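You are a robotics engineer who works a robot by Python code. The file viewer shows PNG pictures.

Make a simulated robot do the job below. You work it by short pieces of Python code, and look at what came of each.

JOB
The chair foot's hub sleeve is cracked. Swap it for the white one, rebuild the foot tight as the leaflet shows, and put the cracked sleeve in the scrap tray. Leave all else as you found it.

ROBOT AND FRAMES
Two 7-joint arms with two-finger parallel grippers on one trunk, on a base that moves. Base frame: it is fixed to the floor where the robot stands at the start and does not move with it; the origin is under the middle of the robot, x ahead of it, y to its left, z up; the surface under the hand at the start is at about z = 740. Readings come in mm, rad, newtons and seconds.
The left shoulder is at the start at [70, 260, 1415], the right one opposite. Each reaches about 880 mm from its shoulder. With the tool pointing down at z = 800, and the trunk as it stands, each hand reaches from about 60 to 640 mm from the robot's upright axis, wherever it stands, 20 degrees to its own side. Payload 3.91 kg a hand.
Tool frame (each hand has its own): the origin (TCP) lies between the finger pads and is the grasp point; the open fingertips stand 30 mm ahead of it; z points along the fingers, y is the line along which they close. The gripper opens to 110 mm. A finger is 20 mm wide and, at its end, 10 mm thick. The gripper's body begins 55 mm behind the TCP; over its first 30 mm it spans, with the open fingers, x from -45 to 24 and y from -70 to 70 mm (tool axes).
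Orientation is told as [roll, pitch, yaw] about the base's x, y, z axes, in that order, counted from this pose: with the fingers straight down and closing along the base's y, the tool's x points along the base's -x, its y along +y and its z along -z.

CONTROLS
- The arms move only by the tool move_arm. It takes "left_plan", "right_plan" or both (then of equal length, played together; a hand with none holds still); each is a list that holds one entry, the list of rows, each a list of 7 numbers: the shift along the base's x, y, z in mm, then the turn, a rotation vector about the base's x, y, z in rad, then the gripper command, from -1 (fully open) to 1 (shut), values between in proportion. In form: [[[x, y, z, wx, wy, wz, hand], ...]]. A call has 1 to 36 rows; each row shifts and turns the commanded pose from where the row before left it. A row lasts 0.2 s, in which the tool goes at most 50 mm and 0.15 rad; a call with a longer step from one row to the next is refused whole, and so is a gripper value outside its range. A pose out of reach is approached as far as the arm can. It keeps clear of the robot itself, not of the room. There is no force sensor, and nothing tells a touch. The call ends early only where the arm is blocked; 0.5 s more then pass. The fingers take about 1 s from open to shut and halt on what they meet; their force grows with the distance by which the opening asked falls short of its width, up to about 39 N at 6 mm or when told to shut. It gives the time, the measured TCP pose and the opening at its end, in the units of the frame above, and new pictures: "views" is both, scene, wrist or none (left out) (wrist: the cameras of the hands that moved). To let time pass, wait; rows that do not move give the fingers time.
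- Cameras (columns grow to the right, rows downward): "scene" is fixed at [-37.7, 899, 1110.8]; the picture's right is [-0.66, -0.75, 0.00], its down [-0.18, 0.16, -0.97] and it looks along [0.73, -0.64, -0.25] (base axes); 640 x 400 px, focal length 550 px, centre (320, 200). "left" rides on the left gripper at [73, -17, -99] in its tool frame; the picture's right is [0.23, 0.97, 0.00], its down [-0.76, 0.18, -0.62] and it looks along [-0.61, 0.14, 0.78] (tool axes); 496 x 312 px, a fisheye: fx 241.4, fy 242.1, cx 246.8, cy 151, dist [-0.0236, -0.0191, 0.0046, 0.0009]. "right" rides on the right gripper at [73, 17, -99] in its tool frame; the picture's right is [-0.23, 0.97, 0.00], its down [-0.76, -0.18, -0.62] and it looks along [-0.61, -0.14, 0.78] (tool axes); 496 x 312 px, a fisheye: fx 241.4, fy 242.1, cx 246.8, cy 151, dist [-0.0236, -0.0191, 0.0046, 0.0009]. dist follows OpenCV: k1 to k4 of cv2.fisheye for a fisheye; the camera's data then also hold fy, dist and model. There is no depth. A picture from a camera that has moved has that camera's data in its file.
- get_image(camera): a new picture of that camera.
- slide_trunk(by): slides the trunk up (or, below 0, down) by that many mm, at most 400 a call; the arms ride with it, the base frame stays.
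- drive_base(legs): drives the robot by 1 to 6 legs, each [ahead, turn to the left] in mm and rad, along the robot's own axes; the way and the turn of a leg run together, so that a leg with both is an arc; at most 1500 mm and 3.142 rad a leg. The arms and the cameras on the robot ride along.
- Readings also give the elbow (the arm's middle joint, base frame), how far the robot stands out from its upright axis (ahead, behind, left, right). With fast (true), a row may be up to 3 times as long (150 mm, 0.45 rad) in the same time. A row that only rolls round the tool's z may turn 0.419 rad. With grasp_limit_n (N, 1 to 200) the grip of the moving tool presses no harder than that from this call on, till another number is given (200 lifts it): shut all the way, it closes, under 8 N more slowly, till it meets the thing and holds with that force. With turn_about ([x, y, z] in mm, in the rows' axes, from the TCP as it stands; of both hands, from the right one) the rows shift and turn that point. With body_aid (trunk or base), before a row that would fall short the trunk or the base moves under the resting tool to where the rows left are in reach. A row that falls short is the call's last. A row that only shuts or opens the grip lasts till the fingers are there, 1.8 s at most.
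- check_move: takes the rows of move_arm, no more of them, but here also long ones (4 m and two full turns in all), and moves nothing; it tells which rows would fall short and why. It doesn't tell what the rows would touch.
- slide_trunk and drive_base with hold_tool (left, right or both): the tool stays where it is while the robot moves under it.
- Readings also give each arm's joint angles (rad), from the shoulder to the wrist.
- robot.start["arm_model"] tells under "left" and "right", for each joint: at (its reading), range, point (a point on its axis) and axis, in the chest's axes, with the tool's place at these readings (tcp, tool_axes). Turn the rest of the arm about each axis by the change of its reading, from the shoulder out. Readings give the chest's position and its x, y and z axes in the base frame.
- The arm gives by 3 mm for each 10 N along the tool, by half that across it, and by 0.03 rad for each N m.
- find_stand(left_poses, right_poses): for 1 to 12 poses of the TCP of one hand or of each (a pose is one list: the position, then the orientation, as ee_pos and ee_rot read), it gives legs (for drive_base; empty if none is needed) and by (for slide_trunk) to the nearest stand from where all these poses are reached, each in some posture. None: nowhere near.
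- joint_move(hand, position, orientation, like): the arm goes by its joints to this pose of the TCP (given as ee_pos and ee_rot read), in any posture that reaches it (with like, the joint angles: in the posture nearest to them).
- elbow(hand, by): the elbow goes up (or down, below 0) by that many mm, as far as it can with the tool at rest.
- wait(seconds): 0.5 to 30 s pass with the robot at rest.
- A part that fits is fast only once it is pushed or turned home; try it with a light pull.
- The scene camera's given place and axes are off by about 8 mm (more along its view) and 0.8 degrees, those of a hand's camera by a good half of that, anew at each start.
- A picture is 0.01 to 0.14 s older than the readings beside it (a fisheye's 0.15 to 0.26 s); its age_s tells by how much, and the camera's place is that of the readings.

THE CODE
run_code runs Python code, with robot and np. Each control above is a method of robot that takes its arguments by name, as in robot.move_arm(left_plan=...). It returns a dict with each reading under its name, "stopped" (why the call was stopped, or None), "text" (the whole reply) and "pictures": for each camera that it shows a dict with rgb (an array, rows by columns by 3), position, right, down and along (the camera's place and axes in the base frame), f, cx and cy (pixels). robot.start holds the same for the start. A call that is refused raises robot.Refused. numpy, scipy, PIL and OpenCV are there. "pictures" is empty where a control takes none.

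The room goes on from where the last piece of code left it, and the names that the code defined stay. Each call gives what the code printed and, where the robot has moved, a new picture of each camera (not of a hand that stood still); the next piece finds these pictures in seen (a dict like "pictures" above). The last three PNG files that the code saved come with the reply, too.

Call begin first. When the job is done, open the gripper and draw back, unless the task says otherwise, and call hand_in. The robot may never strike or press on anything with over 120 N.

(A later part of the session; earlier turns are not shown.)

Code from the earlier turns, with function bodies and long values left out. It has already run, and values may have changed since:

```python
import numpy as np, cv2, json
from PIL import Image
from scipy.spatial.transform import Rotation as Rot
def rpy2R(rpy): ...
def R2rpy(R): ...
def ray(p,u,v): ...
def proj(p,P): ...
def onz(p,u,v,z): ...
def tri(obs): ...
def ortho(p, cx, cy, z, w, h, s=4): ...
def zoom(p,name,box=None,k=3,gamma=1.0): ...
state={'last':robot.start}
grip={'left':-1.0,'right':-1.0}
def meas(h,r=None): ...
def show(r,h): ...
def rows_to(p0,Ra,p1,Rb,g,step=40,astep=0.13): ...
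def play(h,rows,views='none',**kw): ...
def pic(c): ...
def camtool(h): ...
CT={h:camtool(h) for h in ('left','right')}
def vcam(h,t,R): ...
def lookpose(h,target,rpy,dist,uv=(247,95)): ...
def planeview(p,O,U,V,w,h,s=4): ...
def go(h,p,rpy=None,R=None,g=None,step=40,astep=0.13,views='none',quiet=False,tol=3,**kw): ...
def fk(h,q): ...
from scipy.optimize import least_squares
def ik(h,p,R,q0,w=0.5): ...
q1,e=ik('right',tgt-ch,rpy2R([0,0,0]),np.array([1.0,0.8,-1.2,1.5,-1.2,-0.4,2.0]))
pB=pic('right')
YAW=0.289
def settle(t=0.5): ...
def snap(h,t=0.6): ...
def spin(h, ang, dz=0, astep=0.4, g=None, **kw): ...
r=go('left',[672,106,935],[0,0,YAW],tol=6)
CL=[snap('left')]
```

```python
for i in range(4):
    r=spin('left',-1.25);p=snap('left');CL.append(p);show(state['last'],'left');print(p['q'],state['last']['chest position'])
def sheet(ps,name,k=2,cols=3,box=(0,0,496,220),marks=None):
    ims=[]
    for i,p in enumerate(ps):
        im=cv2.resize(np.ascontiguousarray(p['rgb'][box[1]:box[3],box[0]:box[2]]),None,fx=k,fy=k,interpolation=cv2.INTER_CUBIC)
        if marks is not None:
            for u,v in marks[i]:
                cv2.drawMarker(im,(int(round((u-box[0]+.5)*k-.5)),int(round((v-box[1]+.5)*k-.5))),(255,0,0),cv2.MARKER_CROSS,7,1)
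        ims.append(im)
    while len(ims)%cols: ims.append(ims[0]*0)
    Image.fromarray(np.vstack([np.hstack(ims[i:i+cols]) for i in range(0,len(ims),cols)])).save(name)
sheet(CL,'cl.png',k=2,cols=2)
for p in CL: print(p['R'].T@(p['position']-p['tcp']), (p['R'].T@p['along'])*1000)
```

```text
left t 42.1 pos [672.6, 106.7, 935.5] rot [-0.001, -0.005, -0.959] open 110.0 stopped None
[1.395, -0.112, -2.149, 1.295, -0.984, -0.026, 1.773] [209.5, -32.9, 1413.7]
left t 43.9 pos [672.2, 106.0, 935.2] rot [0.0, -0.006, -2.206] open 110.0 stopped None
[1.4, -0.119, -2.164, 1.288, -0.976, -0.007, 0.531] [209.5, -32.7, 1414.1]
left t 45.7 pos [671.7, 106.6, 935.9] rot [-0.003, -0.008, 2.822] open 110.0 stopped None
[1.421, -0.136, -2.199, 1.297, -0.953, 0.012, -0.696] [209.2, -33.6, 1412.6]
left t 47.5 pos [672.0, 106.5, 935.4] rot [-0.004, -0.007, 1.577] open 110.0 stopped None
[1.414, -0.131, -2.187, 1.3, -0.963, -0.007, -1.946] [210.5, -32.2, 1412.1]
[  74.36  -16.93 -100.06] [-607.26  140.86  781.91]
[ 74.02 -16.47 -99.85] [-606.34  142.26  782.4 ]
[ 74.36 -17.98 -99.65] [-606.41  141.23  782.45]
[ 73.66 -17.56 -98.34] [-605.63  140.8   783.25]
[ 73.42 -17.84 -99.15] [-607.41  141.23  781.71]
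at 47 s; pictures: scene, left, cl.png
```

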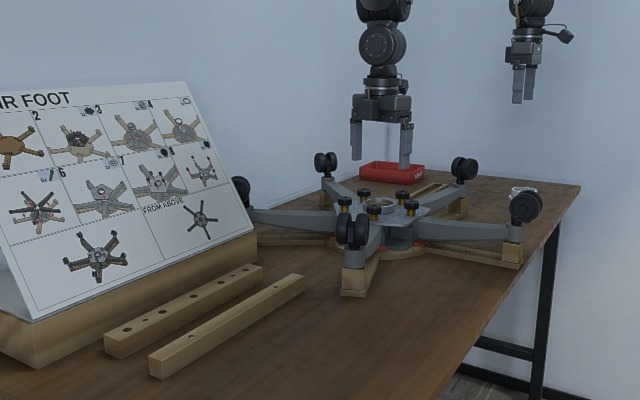

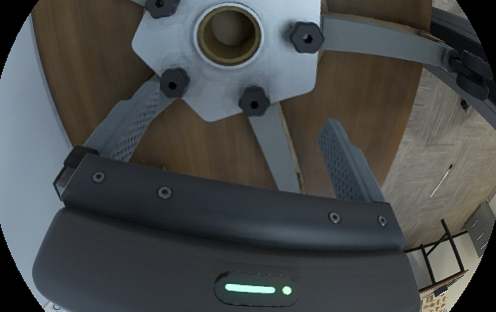

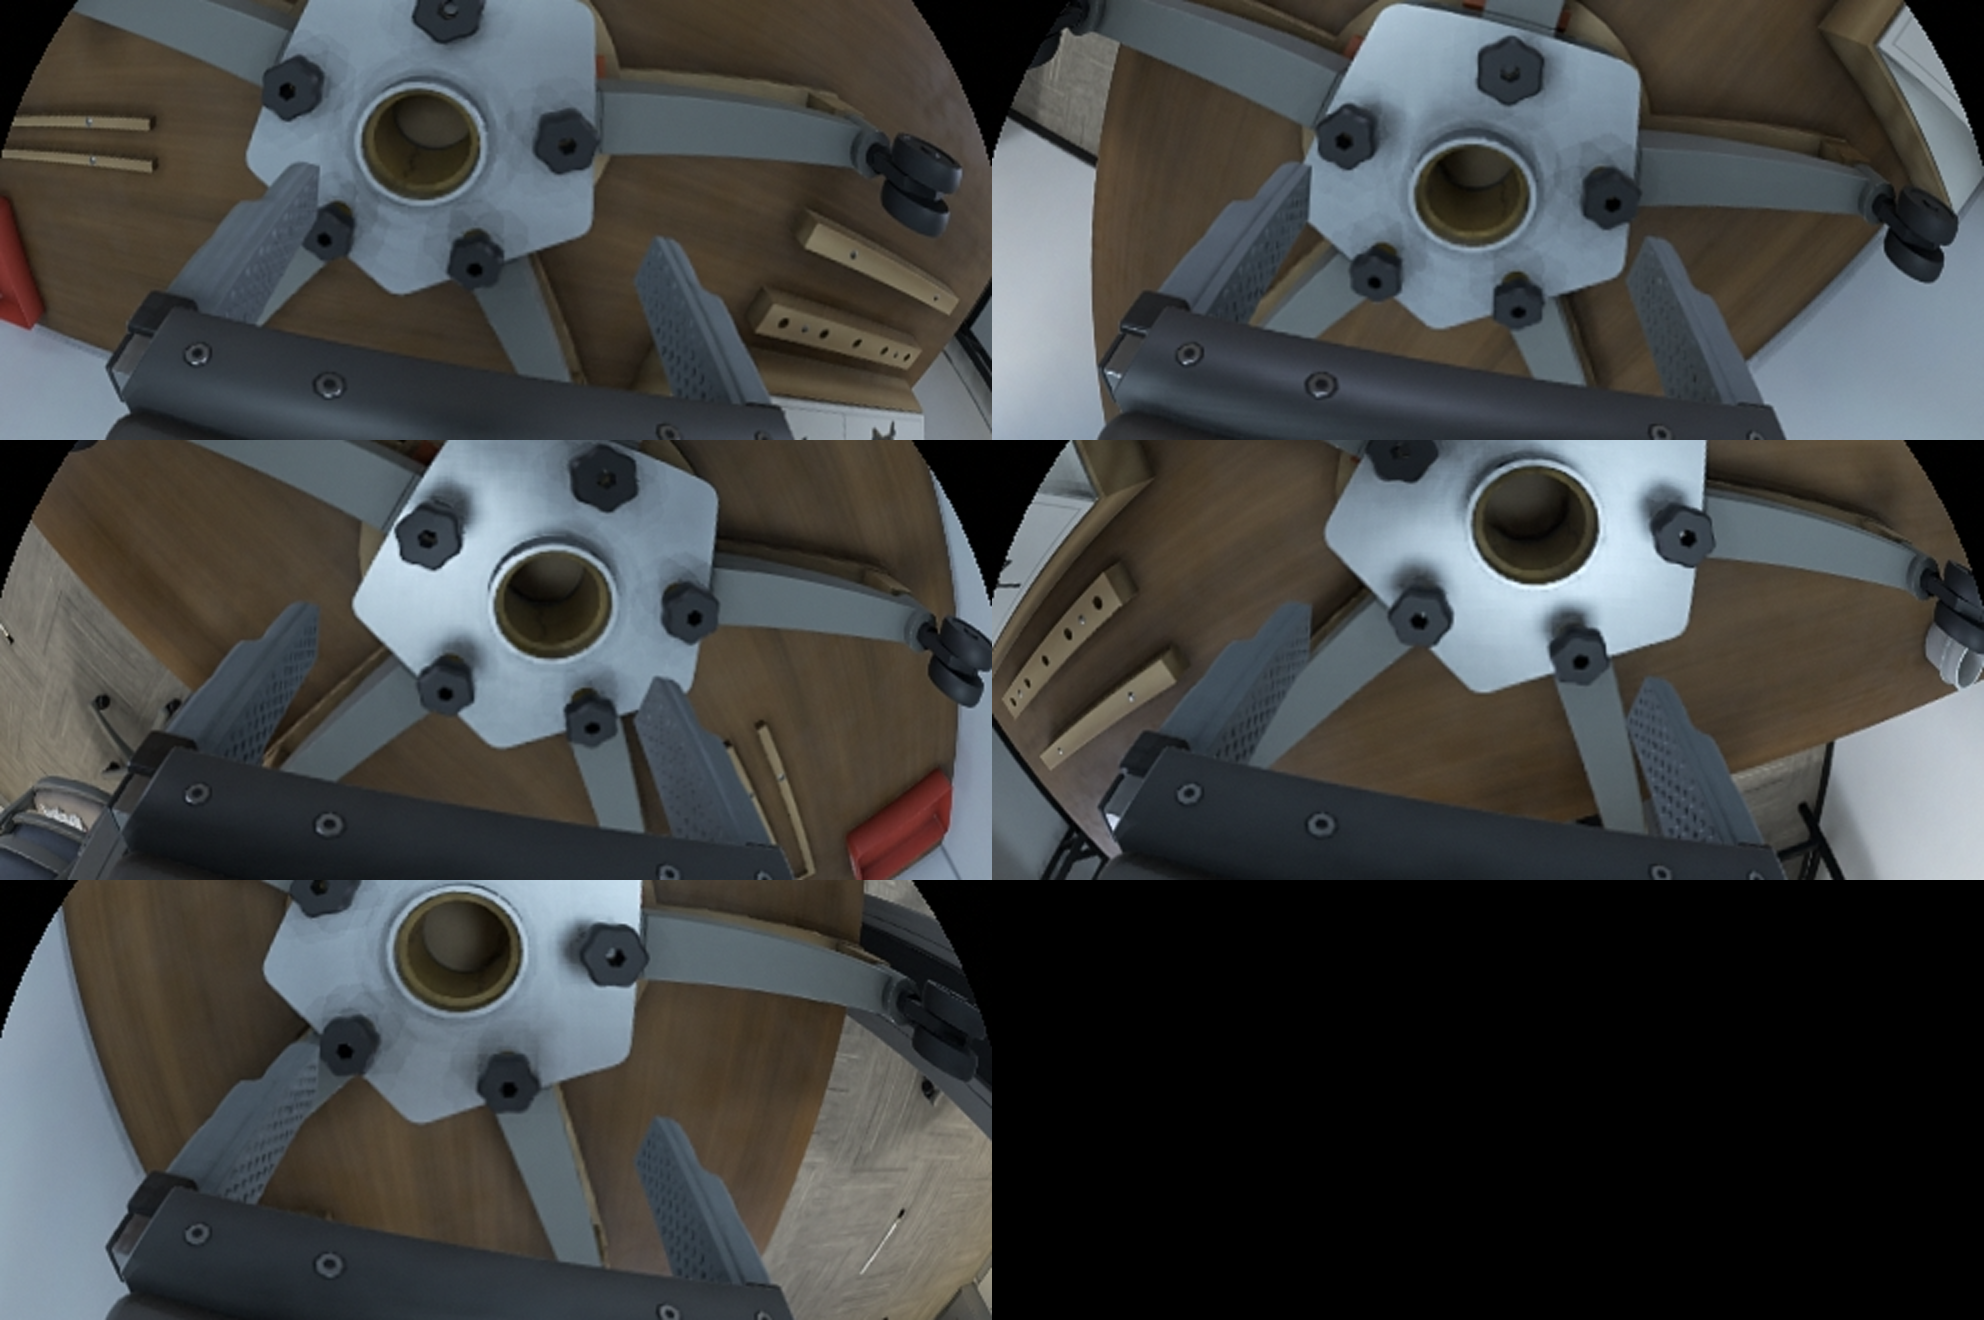

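```python
r=spin('left',2.6)
print(R2rpy(meas('left')[1]))
HUB=np.array([688,92,840.])
def Ryaw(yaw,pitch=0,roll=0): return rpy2R([roll,pitch,yaw])
for rpy,d in [([0,0.45,-2.0],200),([0,-0.4,-2.0],220),([0.4,0,-1.3],210),([-0.4,0,-1.3],210),([0,0.4,-0.6],200),([0,-0.35,-0.6],220),([0,0,-0.6],290)]:
    t=lookpose('left',HUB,rpy,d,(247,90))
    print(t)
    if t[2]<925: t[2]=925
    r=go('left',t,rpy,tol=5,quiet=True);p=snap('left',1.0);CL.append(p);show(state['last'],'left')
sheet(CL[5:],'cl2.png',k=2,cols=2)
for p in CL: print(p['R'].T@(p['position']-p['tcp']), (p['R'].T@p['along'])*1000)
```

```text
[ 0.   -0.01 -2.1 ]
[673.87  65.55 916.28]
left t 51.6 pos [674.7, 65.0, 925.5] rot [-0.006, 0.426, -2.008] open 110.0 stopped None
[706.29 140.8  926.56]
left t 54.4 pos [706.0, 140.9, 927.7] rot [-0.001, -0.403, -2.004] open 110.0 stopped None
[648.74  91.69 922.59]
left t 57.5 pos [647.9, 92.2, 925.4] rot [0.402, 0.0, -1.298] open 110.0 stopped None
[716.91 110.61 924.74]
OFF by 6.8 0.08 
 time: 59.9
left_ee_pos: [710.4, 108.7, 924.4]
left_ee_rot: [-0.32, -0.003, -1.299]
left_opening: 110.0
left_joint angles: [1.251, -0.415, -2.569, 0.442, -0.988, 0.862, 1.112]
left_elbow: [550.6, 165.2, 1283.7]
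left hand out of reach, approached as far as the arm can: row 7 (row 7: joint 2, 3 at its end (1 is at the shoulder); short by 7.0 mm and 0.087 rad)
right_ee_pos: [620.5, -331.0, 1031.8]
right_ee_rot: [0.002, -0.001, 0.284]
right_opening: 109.8
right_joint angles: [1.539, 1.201, -2.107, 2.316, -1.14, -0.38, 2.609]
right_elbow: [604.7, -544.0, 1395.2]
left joints allow a turn about the tool's z of: [4.014, -1.745]
trunk travel left (down, up): [-925.0, 15.0]
robot x, y, heading: [205.2, -34.8, 0.289]
stands out: [640.0, 284.0, 335.0, 679.0]
chest position: [209.8, -33.1, 1416.9]
chest axes: [[0.9582, 0.2862, 0.0], [-0.2862, 0.9582, 0.0003], [0.0001, -0.0003, 1.0]]
left t 60.9 pos [710.5, 109.2, 924.4] rot [-0.32, -0.003, -1.298] open 110.0 stopped None
[708.48  75.75 917.68]
OFF by 30.6 0.695 
 time: 61.5
left_ee_pos: [708.4, 106.3, 925.7]
left_ee_rot: [-0.284, 0.059, -1.21]
left_opening: 110.0
left_joint angles: [1.292, -0.407, -2.545, 0.546, -0.972, 0.782, 1.278]
left_elbow: [555.6, 169.8, 1298.1]
left hand out of reach, approached as far as the arm can: row 2 (row 2: joint 2, 3 at its end (1 is at the shoulder); short by 6.0 mm and 0.122 rad)
right_ee_pos: [620.6, -331.1, 1031.8]
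right_ee_rot: [0.002, -0.001, 0.284]
right_opening: 109.8
right_joint angles: [1.543, 1.203, -2.107, 2.318, -1.143, -0.377, 2.611]
right_elbow: [604.7, -544.0, 1395.2]
left joints allow a turn about the tool's z of: [4.363, -1.745]
trunk travel left (down, up): [-925.0, 15.0]
robot x, y, heading: [205.2, -34.8, 0.289]
stands out: [630.0, 284.0, 334.0, 679.0]
chest position: [209.2, -31.9, 1414.8]
chest axes: [[0.9582, 0.2861, 0.0], [-0.2861, 0.9582, 0.0005], [0.0002, -0.0005, 1.0]]
left t 62.5 pos [707.7, 104.6, 925.6] rot [-0.286, 0.059, -1.212] open 110.0 stopped None
[646.64 115.84 929.05]
left t 65.3 pos [646.5, 115.8, 928.1] rot [0.003, -0.349, -0.599] open 110.0 stopped None
[ 647.66  107.39 1003.89]
left t 67.4 pos [648.1, 108.2, 1003.5] rot [-0.001, -0.002, -0.594] open 110.0 stopped None
[  74.36  -16.93 -100.06] [-607.26  140.86  781.91]
[ 74.02 -16.47 -99.85] [-606.34  142.26  782.4 ]
[ 74.36 -17.98 -99.65] [-606.41  141.23  782.45]
[ 73.66 -17.56 -98.34] [-605.63  140.8   783.25]
[ 73.42 -17.84 -99.15] [-607.41  141.23  781.71]
[ 74.27 -18.55 -99.17] [-605.9   140.89  782.94]
[  73.92  -19.34 -100.31] [-604.8   143.07  783.42]
[ 74.23 -17.19 -98.91] [-606.73  141.72  782.21]
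[ 73.22 -17.42 -99.81] [-607.56  141.17  781.6 ]
[ 73.24 -16.34 -97.71] [-607.71  141.98  781.43]
[ 73.35 -15.59 -99.95] [-606.01  141.02  782.72]
[  74.08  -16.97 -100.33] [-606.61  141.22  782.27]
at 67 s; pictures: scene, left, cl2.png
```

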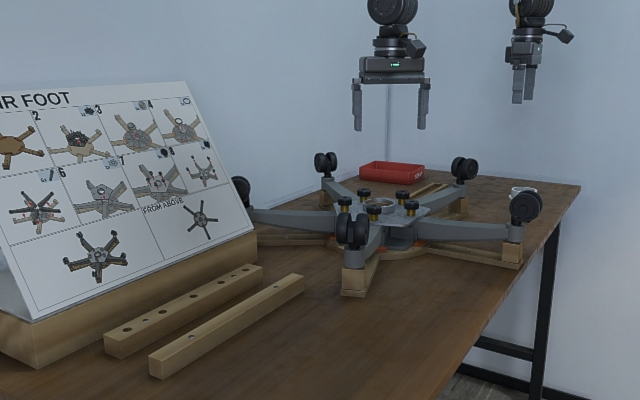

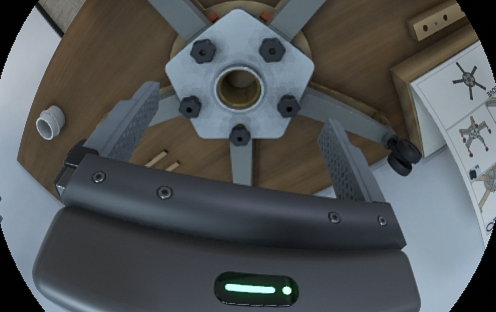

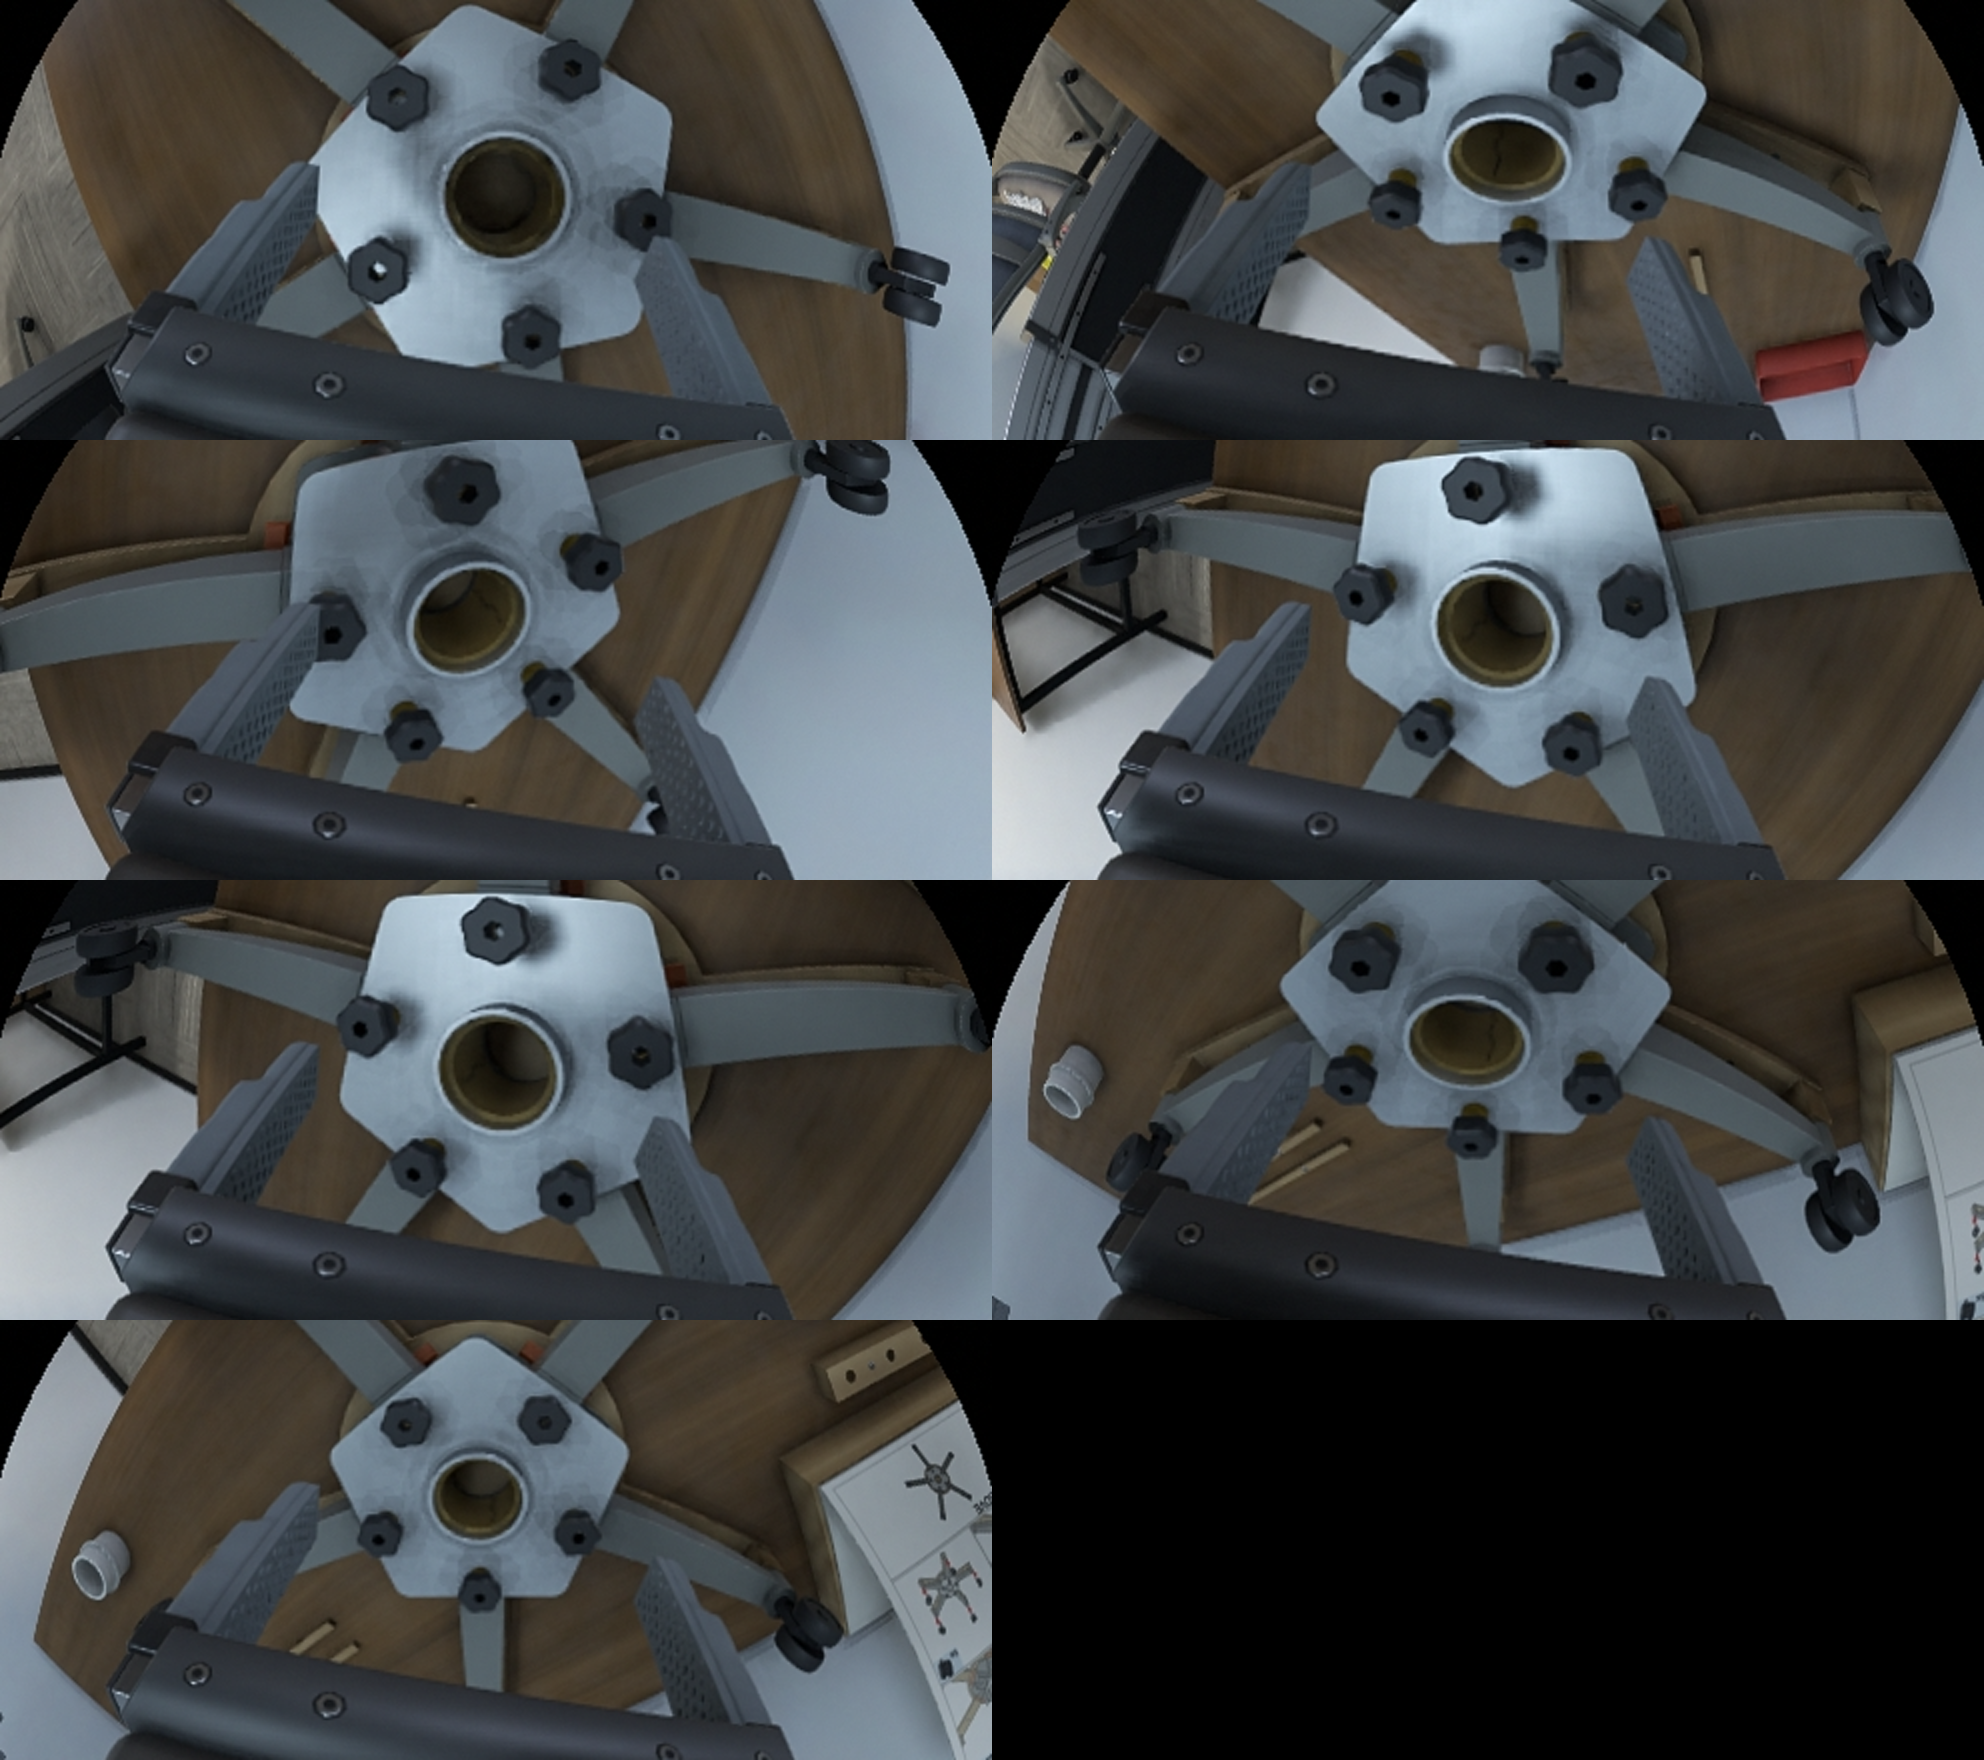

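```python
raw=[[(450,9),(287,91),(324,239),(474,269),(568,145)],
[(1510,73),(1344,141),(1374,282),(1518,311),(1613,204)],
[(606,480),(427,539),(445,693),(592,727),(694,618)],
[(1402,452),(1418,621),(1580,661),(1688,538)],
[(320,887),(345,1051),(508,1089),(616,957)],
[(398,96),(573,68),(649,220),(532,342),(378,270)],
[(1390,98),(1586,80),(1639,204),(1522,258),(1392,214)],
[(467,493),(600,568),(552,696),(417,743),(333,634)],
[(1473,490),(1634,604),(1571,753),(1420,735),(1355,597)],
[(495,930),(641,1056),(565,1199),(413,1174),(360,1028)],
[(1360,968),(1556,967),(1593,1098),(1470,1146),(1346,1089)],
[(405,1424),(545,1422),(578,1538),(479,1597),(378,1538)]]
def dark_refine(p,u,v,r=4.0):
    g=p['rgb'].astype(float).mean(2)
    for _ in range(4):
        j,i=np.meshgrid(np.arange(int(u)-7,int(u)+9),np.arange(int(v)-7,int(v)+9))
        if i.min()<0: return u,v,False
        d=np.hypot(j-u,i-v);gg=g[i,j];rim=np.median(gg[(d>r+0.8)&(d<r+2.2)])
        w=np.clip(rim-gg-3,0,None)*(d<r+1.5)
        if w.sum()<1: return u,v,False
        u2,v2=(w*j).sum()/w.sum(),(w*i).sum()/w.sum()
        good=(gg[d<r].max()<rim+8) and np.median(gg[d<2])<rim*0.55
        u,v=u2,v2
    return u,v,good
OBS=[]
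for k,(p,l) in enumerate(zip(CL,raw)):
    for x,y in l:
        u=((x%992)+.5)/2-.5;v=((y%440)+.5)/2-.5
        u2,v2,g=dark_refine(p,u,v)
        if g and np.hypot(u2-u,v2-v)<1.2: u,v=u2,v2
        else: g=False
        P=onz(p,u,v,845); a=np.arctan2(P[1]-90,P[0]-690)
        idx=int(np.round((a-(YAW+np.pi))/(2*np.pi/5)))%5
        OBS.append((k,idx,u,v,g))
for i in range(5): print(i,tri([(CL[k],u,v) for k,idx,u,v,g in OBS if idx==i]))
print(sum(o[4] for o in OBS),len(OBS))
def corr(p,x,src='cam'):
    q=dict(p)
    if src=='cam':
        A=np.stack([p['right'],p['down'],p['along']],1);o=np.array(p['position'])
        Rt=A@CTn[p['hand']][1].T; t=o-Rt@CTn[p['hand']][0]
    elif src=='tcp': Rt=p['R'];t=p['tcp']
    else:
        A=np.stack([p['right'],p['down'],p['along']],1);o=np.array(p['position'])
        Rt=A@CTn[p['hand']][1].T; t=o-Rt@CTn[p['hand']][0]
        t=(t+p['tcp'])/2;Rt=Rot.from_matrix([Rt,p['R']]).mean().as_matrix()
    c,M=CTn[p['hand']];A=Rt@Rot.from_rotvec(x[3:6]).as_matrix()@M
    q.update(position=t+Rt@(c+x[:3]),right=A[:,0],down=A[:,1],along=A[:,2]);return q
def meanCT(ps):
    return (np.mean([p['R'].T@(p['position']-p['tcp']) for p in ps],0),Rot.from_matrix([p['R'].T@np.stack([p['right'],p['down'],p['along']],1) for p in ps]).mean().as_matrix())
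CTn={'left':meanCT(CL),'right':CT['right']};print(CTn['left'][0])
N0=np.array([tri([(CL[k],u,v) for k,idx,u,v,g in OBS if idx==i])[0] for i in range(5)])
for src in ('cam','tcp','mix'):
    def f(x):
        N=x[6:].reshape(5,3);cs=[corr(p,x[:6],src) for p in CL]
        return np.concatenate([(proj(cs[k],N[i])-[u,v])*(1 if g else .6) for k,i,u,v,g in OBS])
    s=least_squares(f,np.r_[np.zeros(6),N0.ravel()]);print(src,'rms',np.sqrt(np.mean(s.fun**2)),s.x[:3],np.degrees(s.x[3:6]));print(s.x[6:].reshape(5,3))
```

```text
0 (array([626.63,  62.06, 828.5 ]), [2.1, 1.0, 1.9, 3.7, 3.7, 3.2, 1.9, 0.7, 2.7, 1.7, 2.1, 2.1])
1 (array([689.46,  11.54, 828.7 ]), [3.0, 0.5, 1.5, 4.1, 1.7, 1.5, 1.2, 2.4, 1.3, 1.5, 1.2])
2 (array([757.34,  55.73, 828.41]), [2.7, 0.5, 1.9, 3.5, 2.3, 1.3, 3.6, 2.2, 1.6, 1.6, 0.8])
3 (array([736.07, 134.08, 828.51]), [3.1, 0.6, 2.0, 2.6, 3.6, 2.8, 2.1, 1.0, 1.5, 1.9, 1.9, 0.8])
4 (array([655.26, 137.95, 828.79]), [2.7, 1.1, 2.3, 3.7, 3.8, 2.3, 2.2, 0.2, 2.8, 1.3, 2.1, 1.1])
43 58
[ 73.84 -17.35 -99.44]
cam rms 0.4800248455656684 [-0.11  3.41 -3.51] [ 0.36 -0.03 -0.31]
[[628.17  61.76 831.4 ]
 [691.88  11.23 831.12]
 [759.54  56.49 831.04]
 [737.3  134.94 831.17]
 [656.2  138.02 831.61]]
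tcp rms 0.40306123135612976 [  3.06   4.62 -11.18] [ 0.42 -0.14  0.93]
[[624.97  60.5  831.34]
 [690.2    6.6  831.1 ]
 [761.53  52.02 830.84]
 [740.18 133.9  830.88]
 [656.   139.07 831.3 ]]
mix rms 0.36411956515941635 [ 1.27  3.98 -6.84] [ 0.38 -0.08  0.31]
[[626.69  61.22 831.38]
 [691.01   9.14 831.12]
 [760.35  54.38 830.95]
 [738.59 134.35 831.05]
 [656.15 138.45 831.48]]
at 67 s; pictures: none, as the robot has not moved
```

```python
for t in ([610,20,960],[700,190,960],[730,60,940],[600,150,990],[690,100,1090]):
    r=go('left',t,[0,0,-0.3],tol=5,quiet=True);p=snap('left',1.0);CL.append(p);show(state['last'],'left')
xm=np.r_[1.27,3.98,-6.84,np.radians([.38,-.08,.31])]
Nm=np.array([[626.69,61.22,831.38],[691.01,9.14,831.12],[760.35,54.38,830.95],[738.59,134.35,831.05],[656.15,138.45,831.48]])
sheet(CL[12:],'cl3.png',k=2,cols=2,marks=[proj(corr(p,xm,'mix'),Nm) for p in CL[12:]])
tips=np.array([[10,-55,30],[-10,-55,30],[10,55,30],[-10,55,30],[10,-65,30],[10,65,30]])
p=CL[3]
for x in (np.zeros(6),xm): print(proj(corr(p,x,'tcp'),p['tcp']+tips@p['R'].T))
av=np.mean([q['rgb'].astype(float) for q in CL],0)
a=cv2.resize(av[70:130,125:185],None,fx=12,fy=12,interpolation=cv2.INTER_CUBIC);b=cv2.resize(av[105:165,300:360],None,fx=12,fy=12,interpolation=cv2.INTER_CUBIC)
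Image.fromarray(np.clip(np.hstack([a,b])*1.8,0,255).astype(np.uint8)).save('tips.png')
```

```text
left t 69.5 pos [609.1, 20.3, 960.7] rot [0.001, 0.006, -0.307] open 110.0 stopped None
left t 72.7 pos [701.4, 190.0, 959.7] rot [-0.008, -0.004, -0.295] open 110.0 stopped None
left t 75.7 pos [732.2, 58.2, 941.3] rot [0.005, 0.001, -0.301] open 110.0 stopped None
left t 78.7 pos [597.6, 153.5, 990.1] rot [0.005, 0.001, -0.301] open 110.0 stopped None
left t 81.1 pos [689.5, 99.7, 1089.5] rot [-0.006, 0.001, -0.302] open 110.0 stopped None
[[161.61  86.53]
 [160.22 114.55]
 [332.13 121.7 ]
 [320.64 145.37]
 [146.55  84.34]
 [344.64 125.04]]
[[160.91  83.21]
 [159.67 110.18]
 [325.56 116.61]
 [314.91 139.94]
 [146.6   81.21]
 [338.05 119.92]]
at 81 s; pictures: scene, left, cl3.png, tips.png
```

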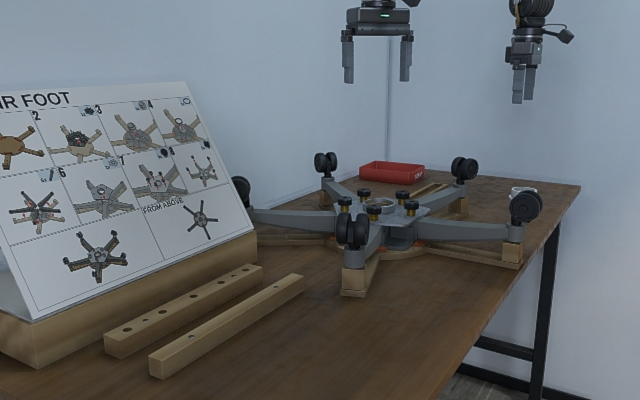

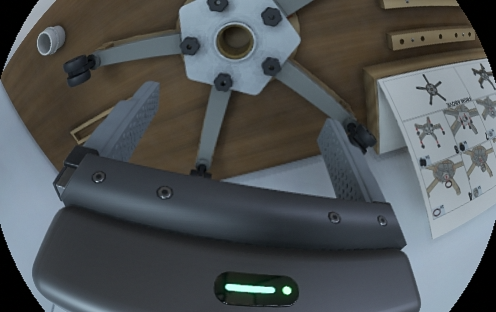

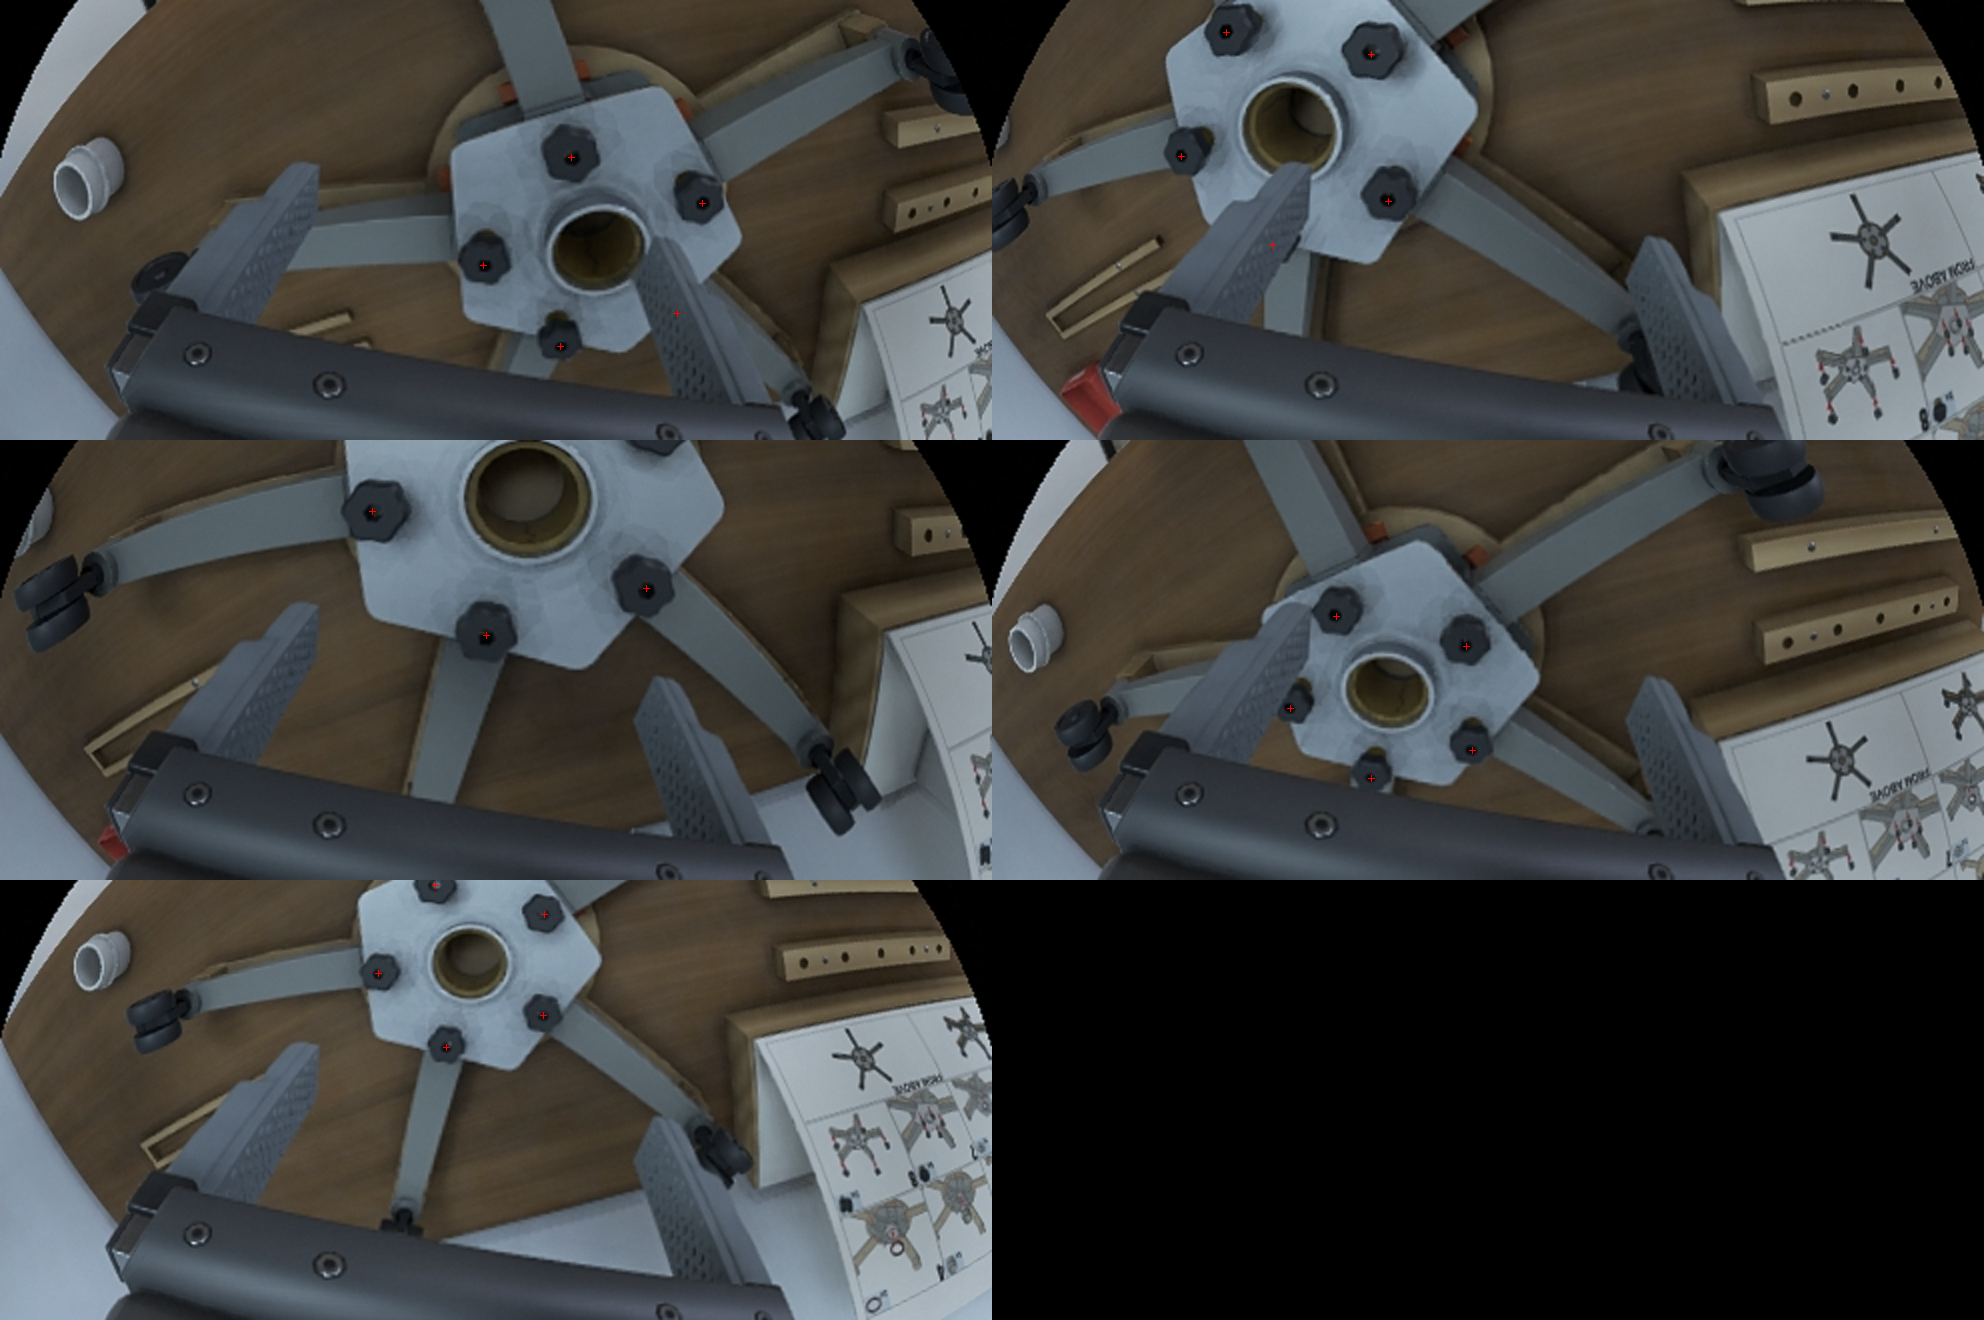

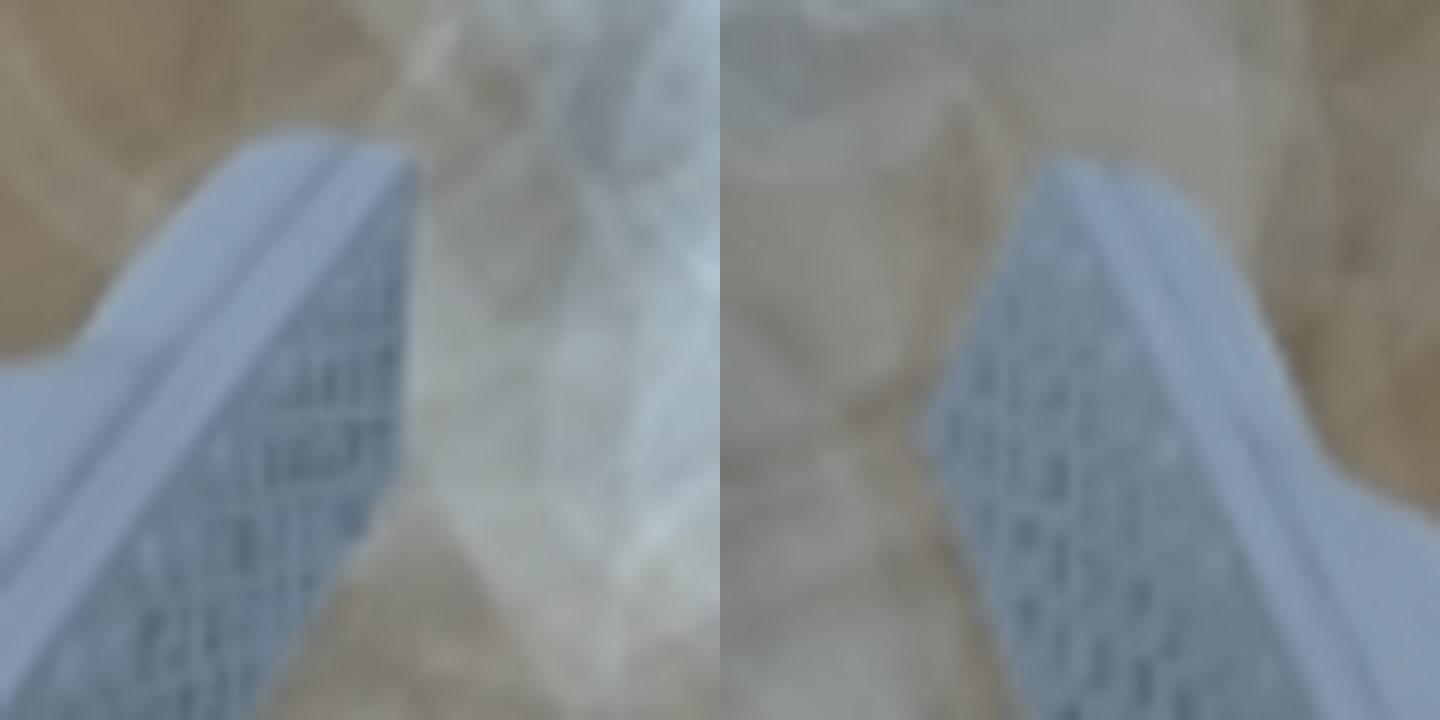

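```python
skip={(12,3),(13,2),(14,0),(14,4)}
for k in range(12,len(CL)):
    p=CL[k]
    for i,(u,v) in enumerate(proj(corr(p,xm,'mix'),Nm)):
        if (k,i) in skip or v<8: continue
        u2,v2,g=dark_refine(p,u,v,3.2)
        if g and np.hypot(u2-u,v2-v)<2.0: OBS.append((k,i,u2,v2,g))
print(len(OBS))
TIPL=np.array([[159.7,82.0],[158.1,108.5],[327.2,117.2],[316.4,140.5]])
CTn['left']=meanCT(CL)
for src in ('cam','tcp','mix'):
  for wt in (0,1):
    def f(x):
        N=x[6:].reshape(5,3);cs=[corr(p,x[:6],src) for p in CL]
        p=CL[3];e=(proj(corr(p,x[:6],'tcp'),p['tcp']+tips[:4]@p['R'].T)-TIPL).ravel()*wt
        return np.concatenate([(proj(cs[k],N[i])-[u,v])*(1 if g else .6) for k,i,u,v,g in OBS]+[e])
    s=least_squares(f,np.r_[np.zeros(6),N0.ravel()]);N=s.x[6:].reshape(5,3);print(src,wt,'rms',np.sqrt(np.mean(s.fun**2)),s.x[:3],np.degrees(s.x[3:6]),s.fun[-8:]);print('   ',N.mean(0),np.linalg.norm(N-N.mean(0),axis=1))
    if src=='mix' and wt: XC={'left':s.x[:6].copy()};NUT=N.copy()
print(NUT)
```

```text
75
cam 0 rms 0.49702637442708225 [ 1.22  2.89 -6.52] [ 0.21 -0.07 -0.2 ] [ 0.  0.  0.  0. -0.  0. -0. -0.]
    [694.93  80.   831.13] [70.09 70.65 70.27 70.25 70.39]
cam 1 rms 0.5395514782165085 [ 0.19  3.18 -5.7 ] [ 0.27  0.08 -0.21] [ 0.77  0.24  0.84  1.04 -0.93 -0.01 -1.1   0.13]
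    [694.88  80.03 831.05] [69.76 70.39 69.93 69.96 70.09]
tcp 0 rms 0.4884163523468838 [ 2.1   4.22 -6.46] [ 0.5  -0.28  0.13] [ 0.  0.  0.  0. -0.  0. -0. -0.]
    [694.63  79.29 831.18] [70.46 70.7  70.46 70.35 70.47]
tcp 1 rms 0.5428614016235496 [ 0.83  4.41 -5.76] [ 0.55 -0.08  0.09] [ 0.6   0.58  0.87  1.25 -1.15 -0.14 -1.21  0.02]
    [694.58  79.31 831.15] [70.13 70.42 70.12 70.04 70.17]
mix 0 rms 0.40351828501395665 [ 1.66  3.56 -6.45] [ 0.35 -0.18 -0.03] [ 0.  0.  0.  0. -0.  0. -0.  0.]
    [694.78  79.65 831.16] [70.26 70.66 70.35 70.29 70.42]
mix 1 rms 0.45995249589780285 [ 0.5   3.79 -5.71] [ 0.41 -0.   -0.06] [ 0.67  0.41  0.84  1.14 -1.03 -0.07 -1.15  0.08]
    [694.73  79.67 831.11] [69.94 70.4  70.02 69.99 70.12]
[[627.28  61.2  831.52]
 [691.82   9.33 830.68]
 [760.34  55.19 830.89]
 [738.24 134.5  830.97]
 [656.   138.11 831.48]]
at 81 s; pictures: none, as the robot has not moved
```

```python
XC['right']=np.zeros(6)
def C(p): return corr(p,XC[p['hand']],'mix')
HUB=np.array([694.7,79.7]);A0=np.radians(195.5)
ANG=[A0+i*2*np.pi/5 for i in range(5)]
NUTS=np.array([HUB+70*np.array([np.cos(a),np.sin(a)]) for a in ANG]);print(NUTS)
def grid(im,cx,cy,w,h,s,step=10):
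    im=im.copy()
    for x in np.arange(np.ceil((cx-h/2)/step)*step,cx+h/2,step):
        i=int(round((cx-x)*s+h*s/2));cv2.line(im,(0,i),(8,i),(255,255,0),1);cv2.putText(im,str(int(x)),(10,i+4),0,0.35,(255,255,0),1)
    for y in np.arange(np.ceil((cy-w/2)/step)*step,cy+w/2,step):
        j=int(round((cy-y)*s+w*s/2));cv2.line(im,(j,0),(j,8),(255,255,0),1);cv2.putText(im,str(int(y)),(j-10,20),0,0.35,(255,255,0),1)
    return im
def bright(im,g=0.7): return (255*(im/255.)**g).astype(np.uint8)
ims=[grid(bright(ortho(C(CL[k]),*HUB,831,240,240,4)),*HUB,240,240,4,20) for k in (1,5)]
Image.fromarray(np.hstack(ims)).save('o1.png')
def side(p,name,P,k=6,half=(70,50),g=0.7):
    u,v=proj(p,P);u=int(u);v=int(v);b=(max(0,u-half[0]),max(0,v-half[1]),u+half[0],v+half[1]);zoom(p,name,b,k,g);return b
r=go('left',[600,150,1000],[0,0,-0.3],tol=5,quiet=True)
r=go('left',[560,330,1000],[0,0,-0.3],tol=5,quiet=True)
settle(1);sc1=pic('scene');zoom(sc1,'s1.png',(320,170,450,270),12,0.8)
```

```text
[[627.25  60.99]
 [691.65   9.77]
 [760.27  55.19]
 [738.28 134.48]
 [656.06 138.07]]
at 85 s; pictures: scene, left, o1.png, s1.png
```

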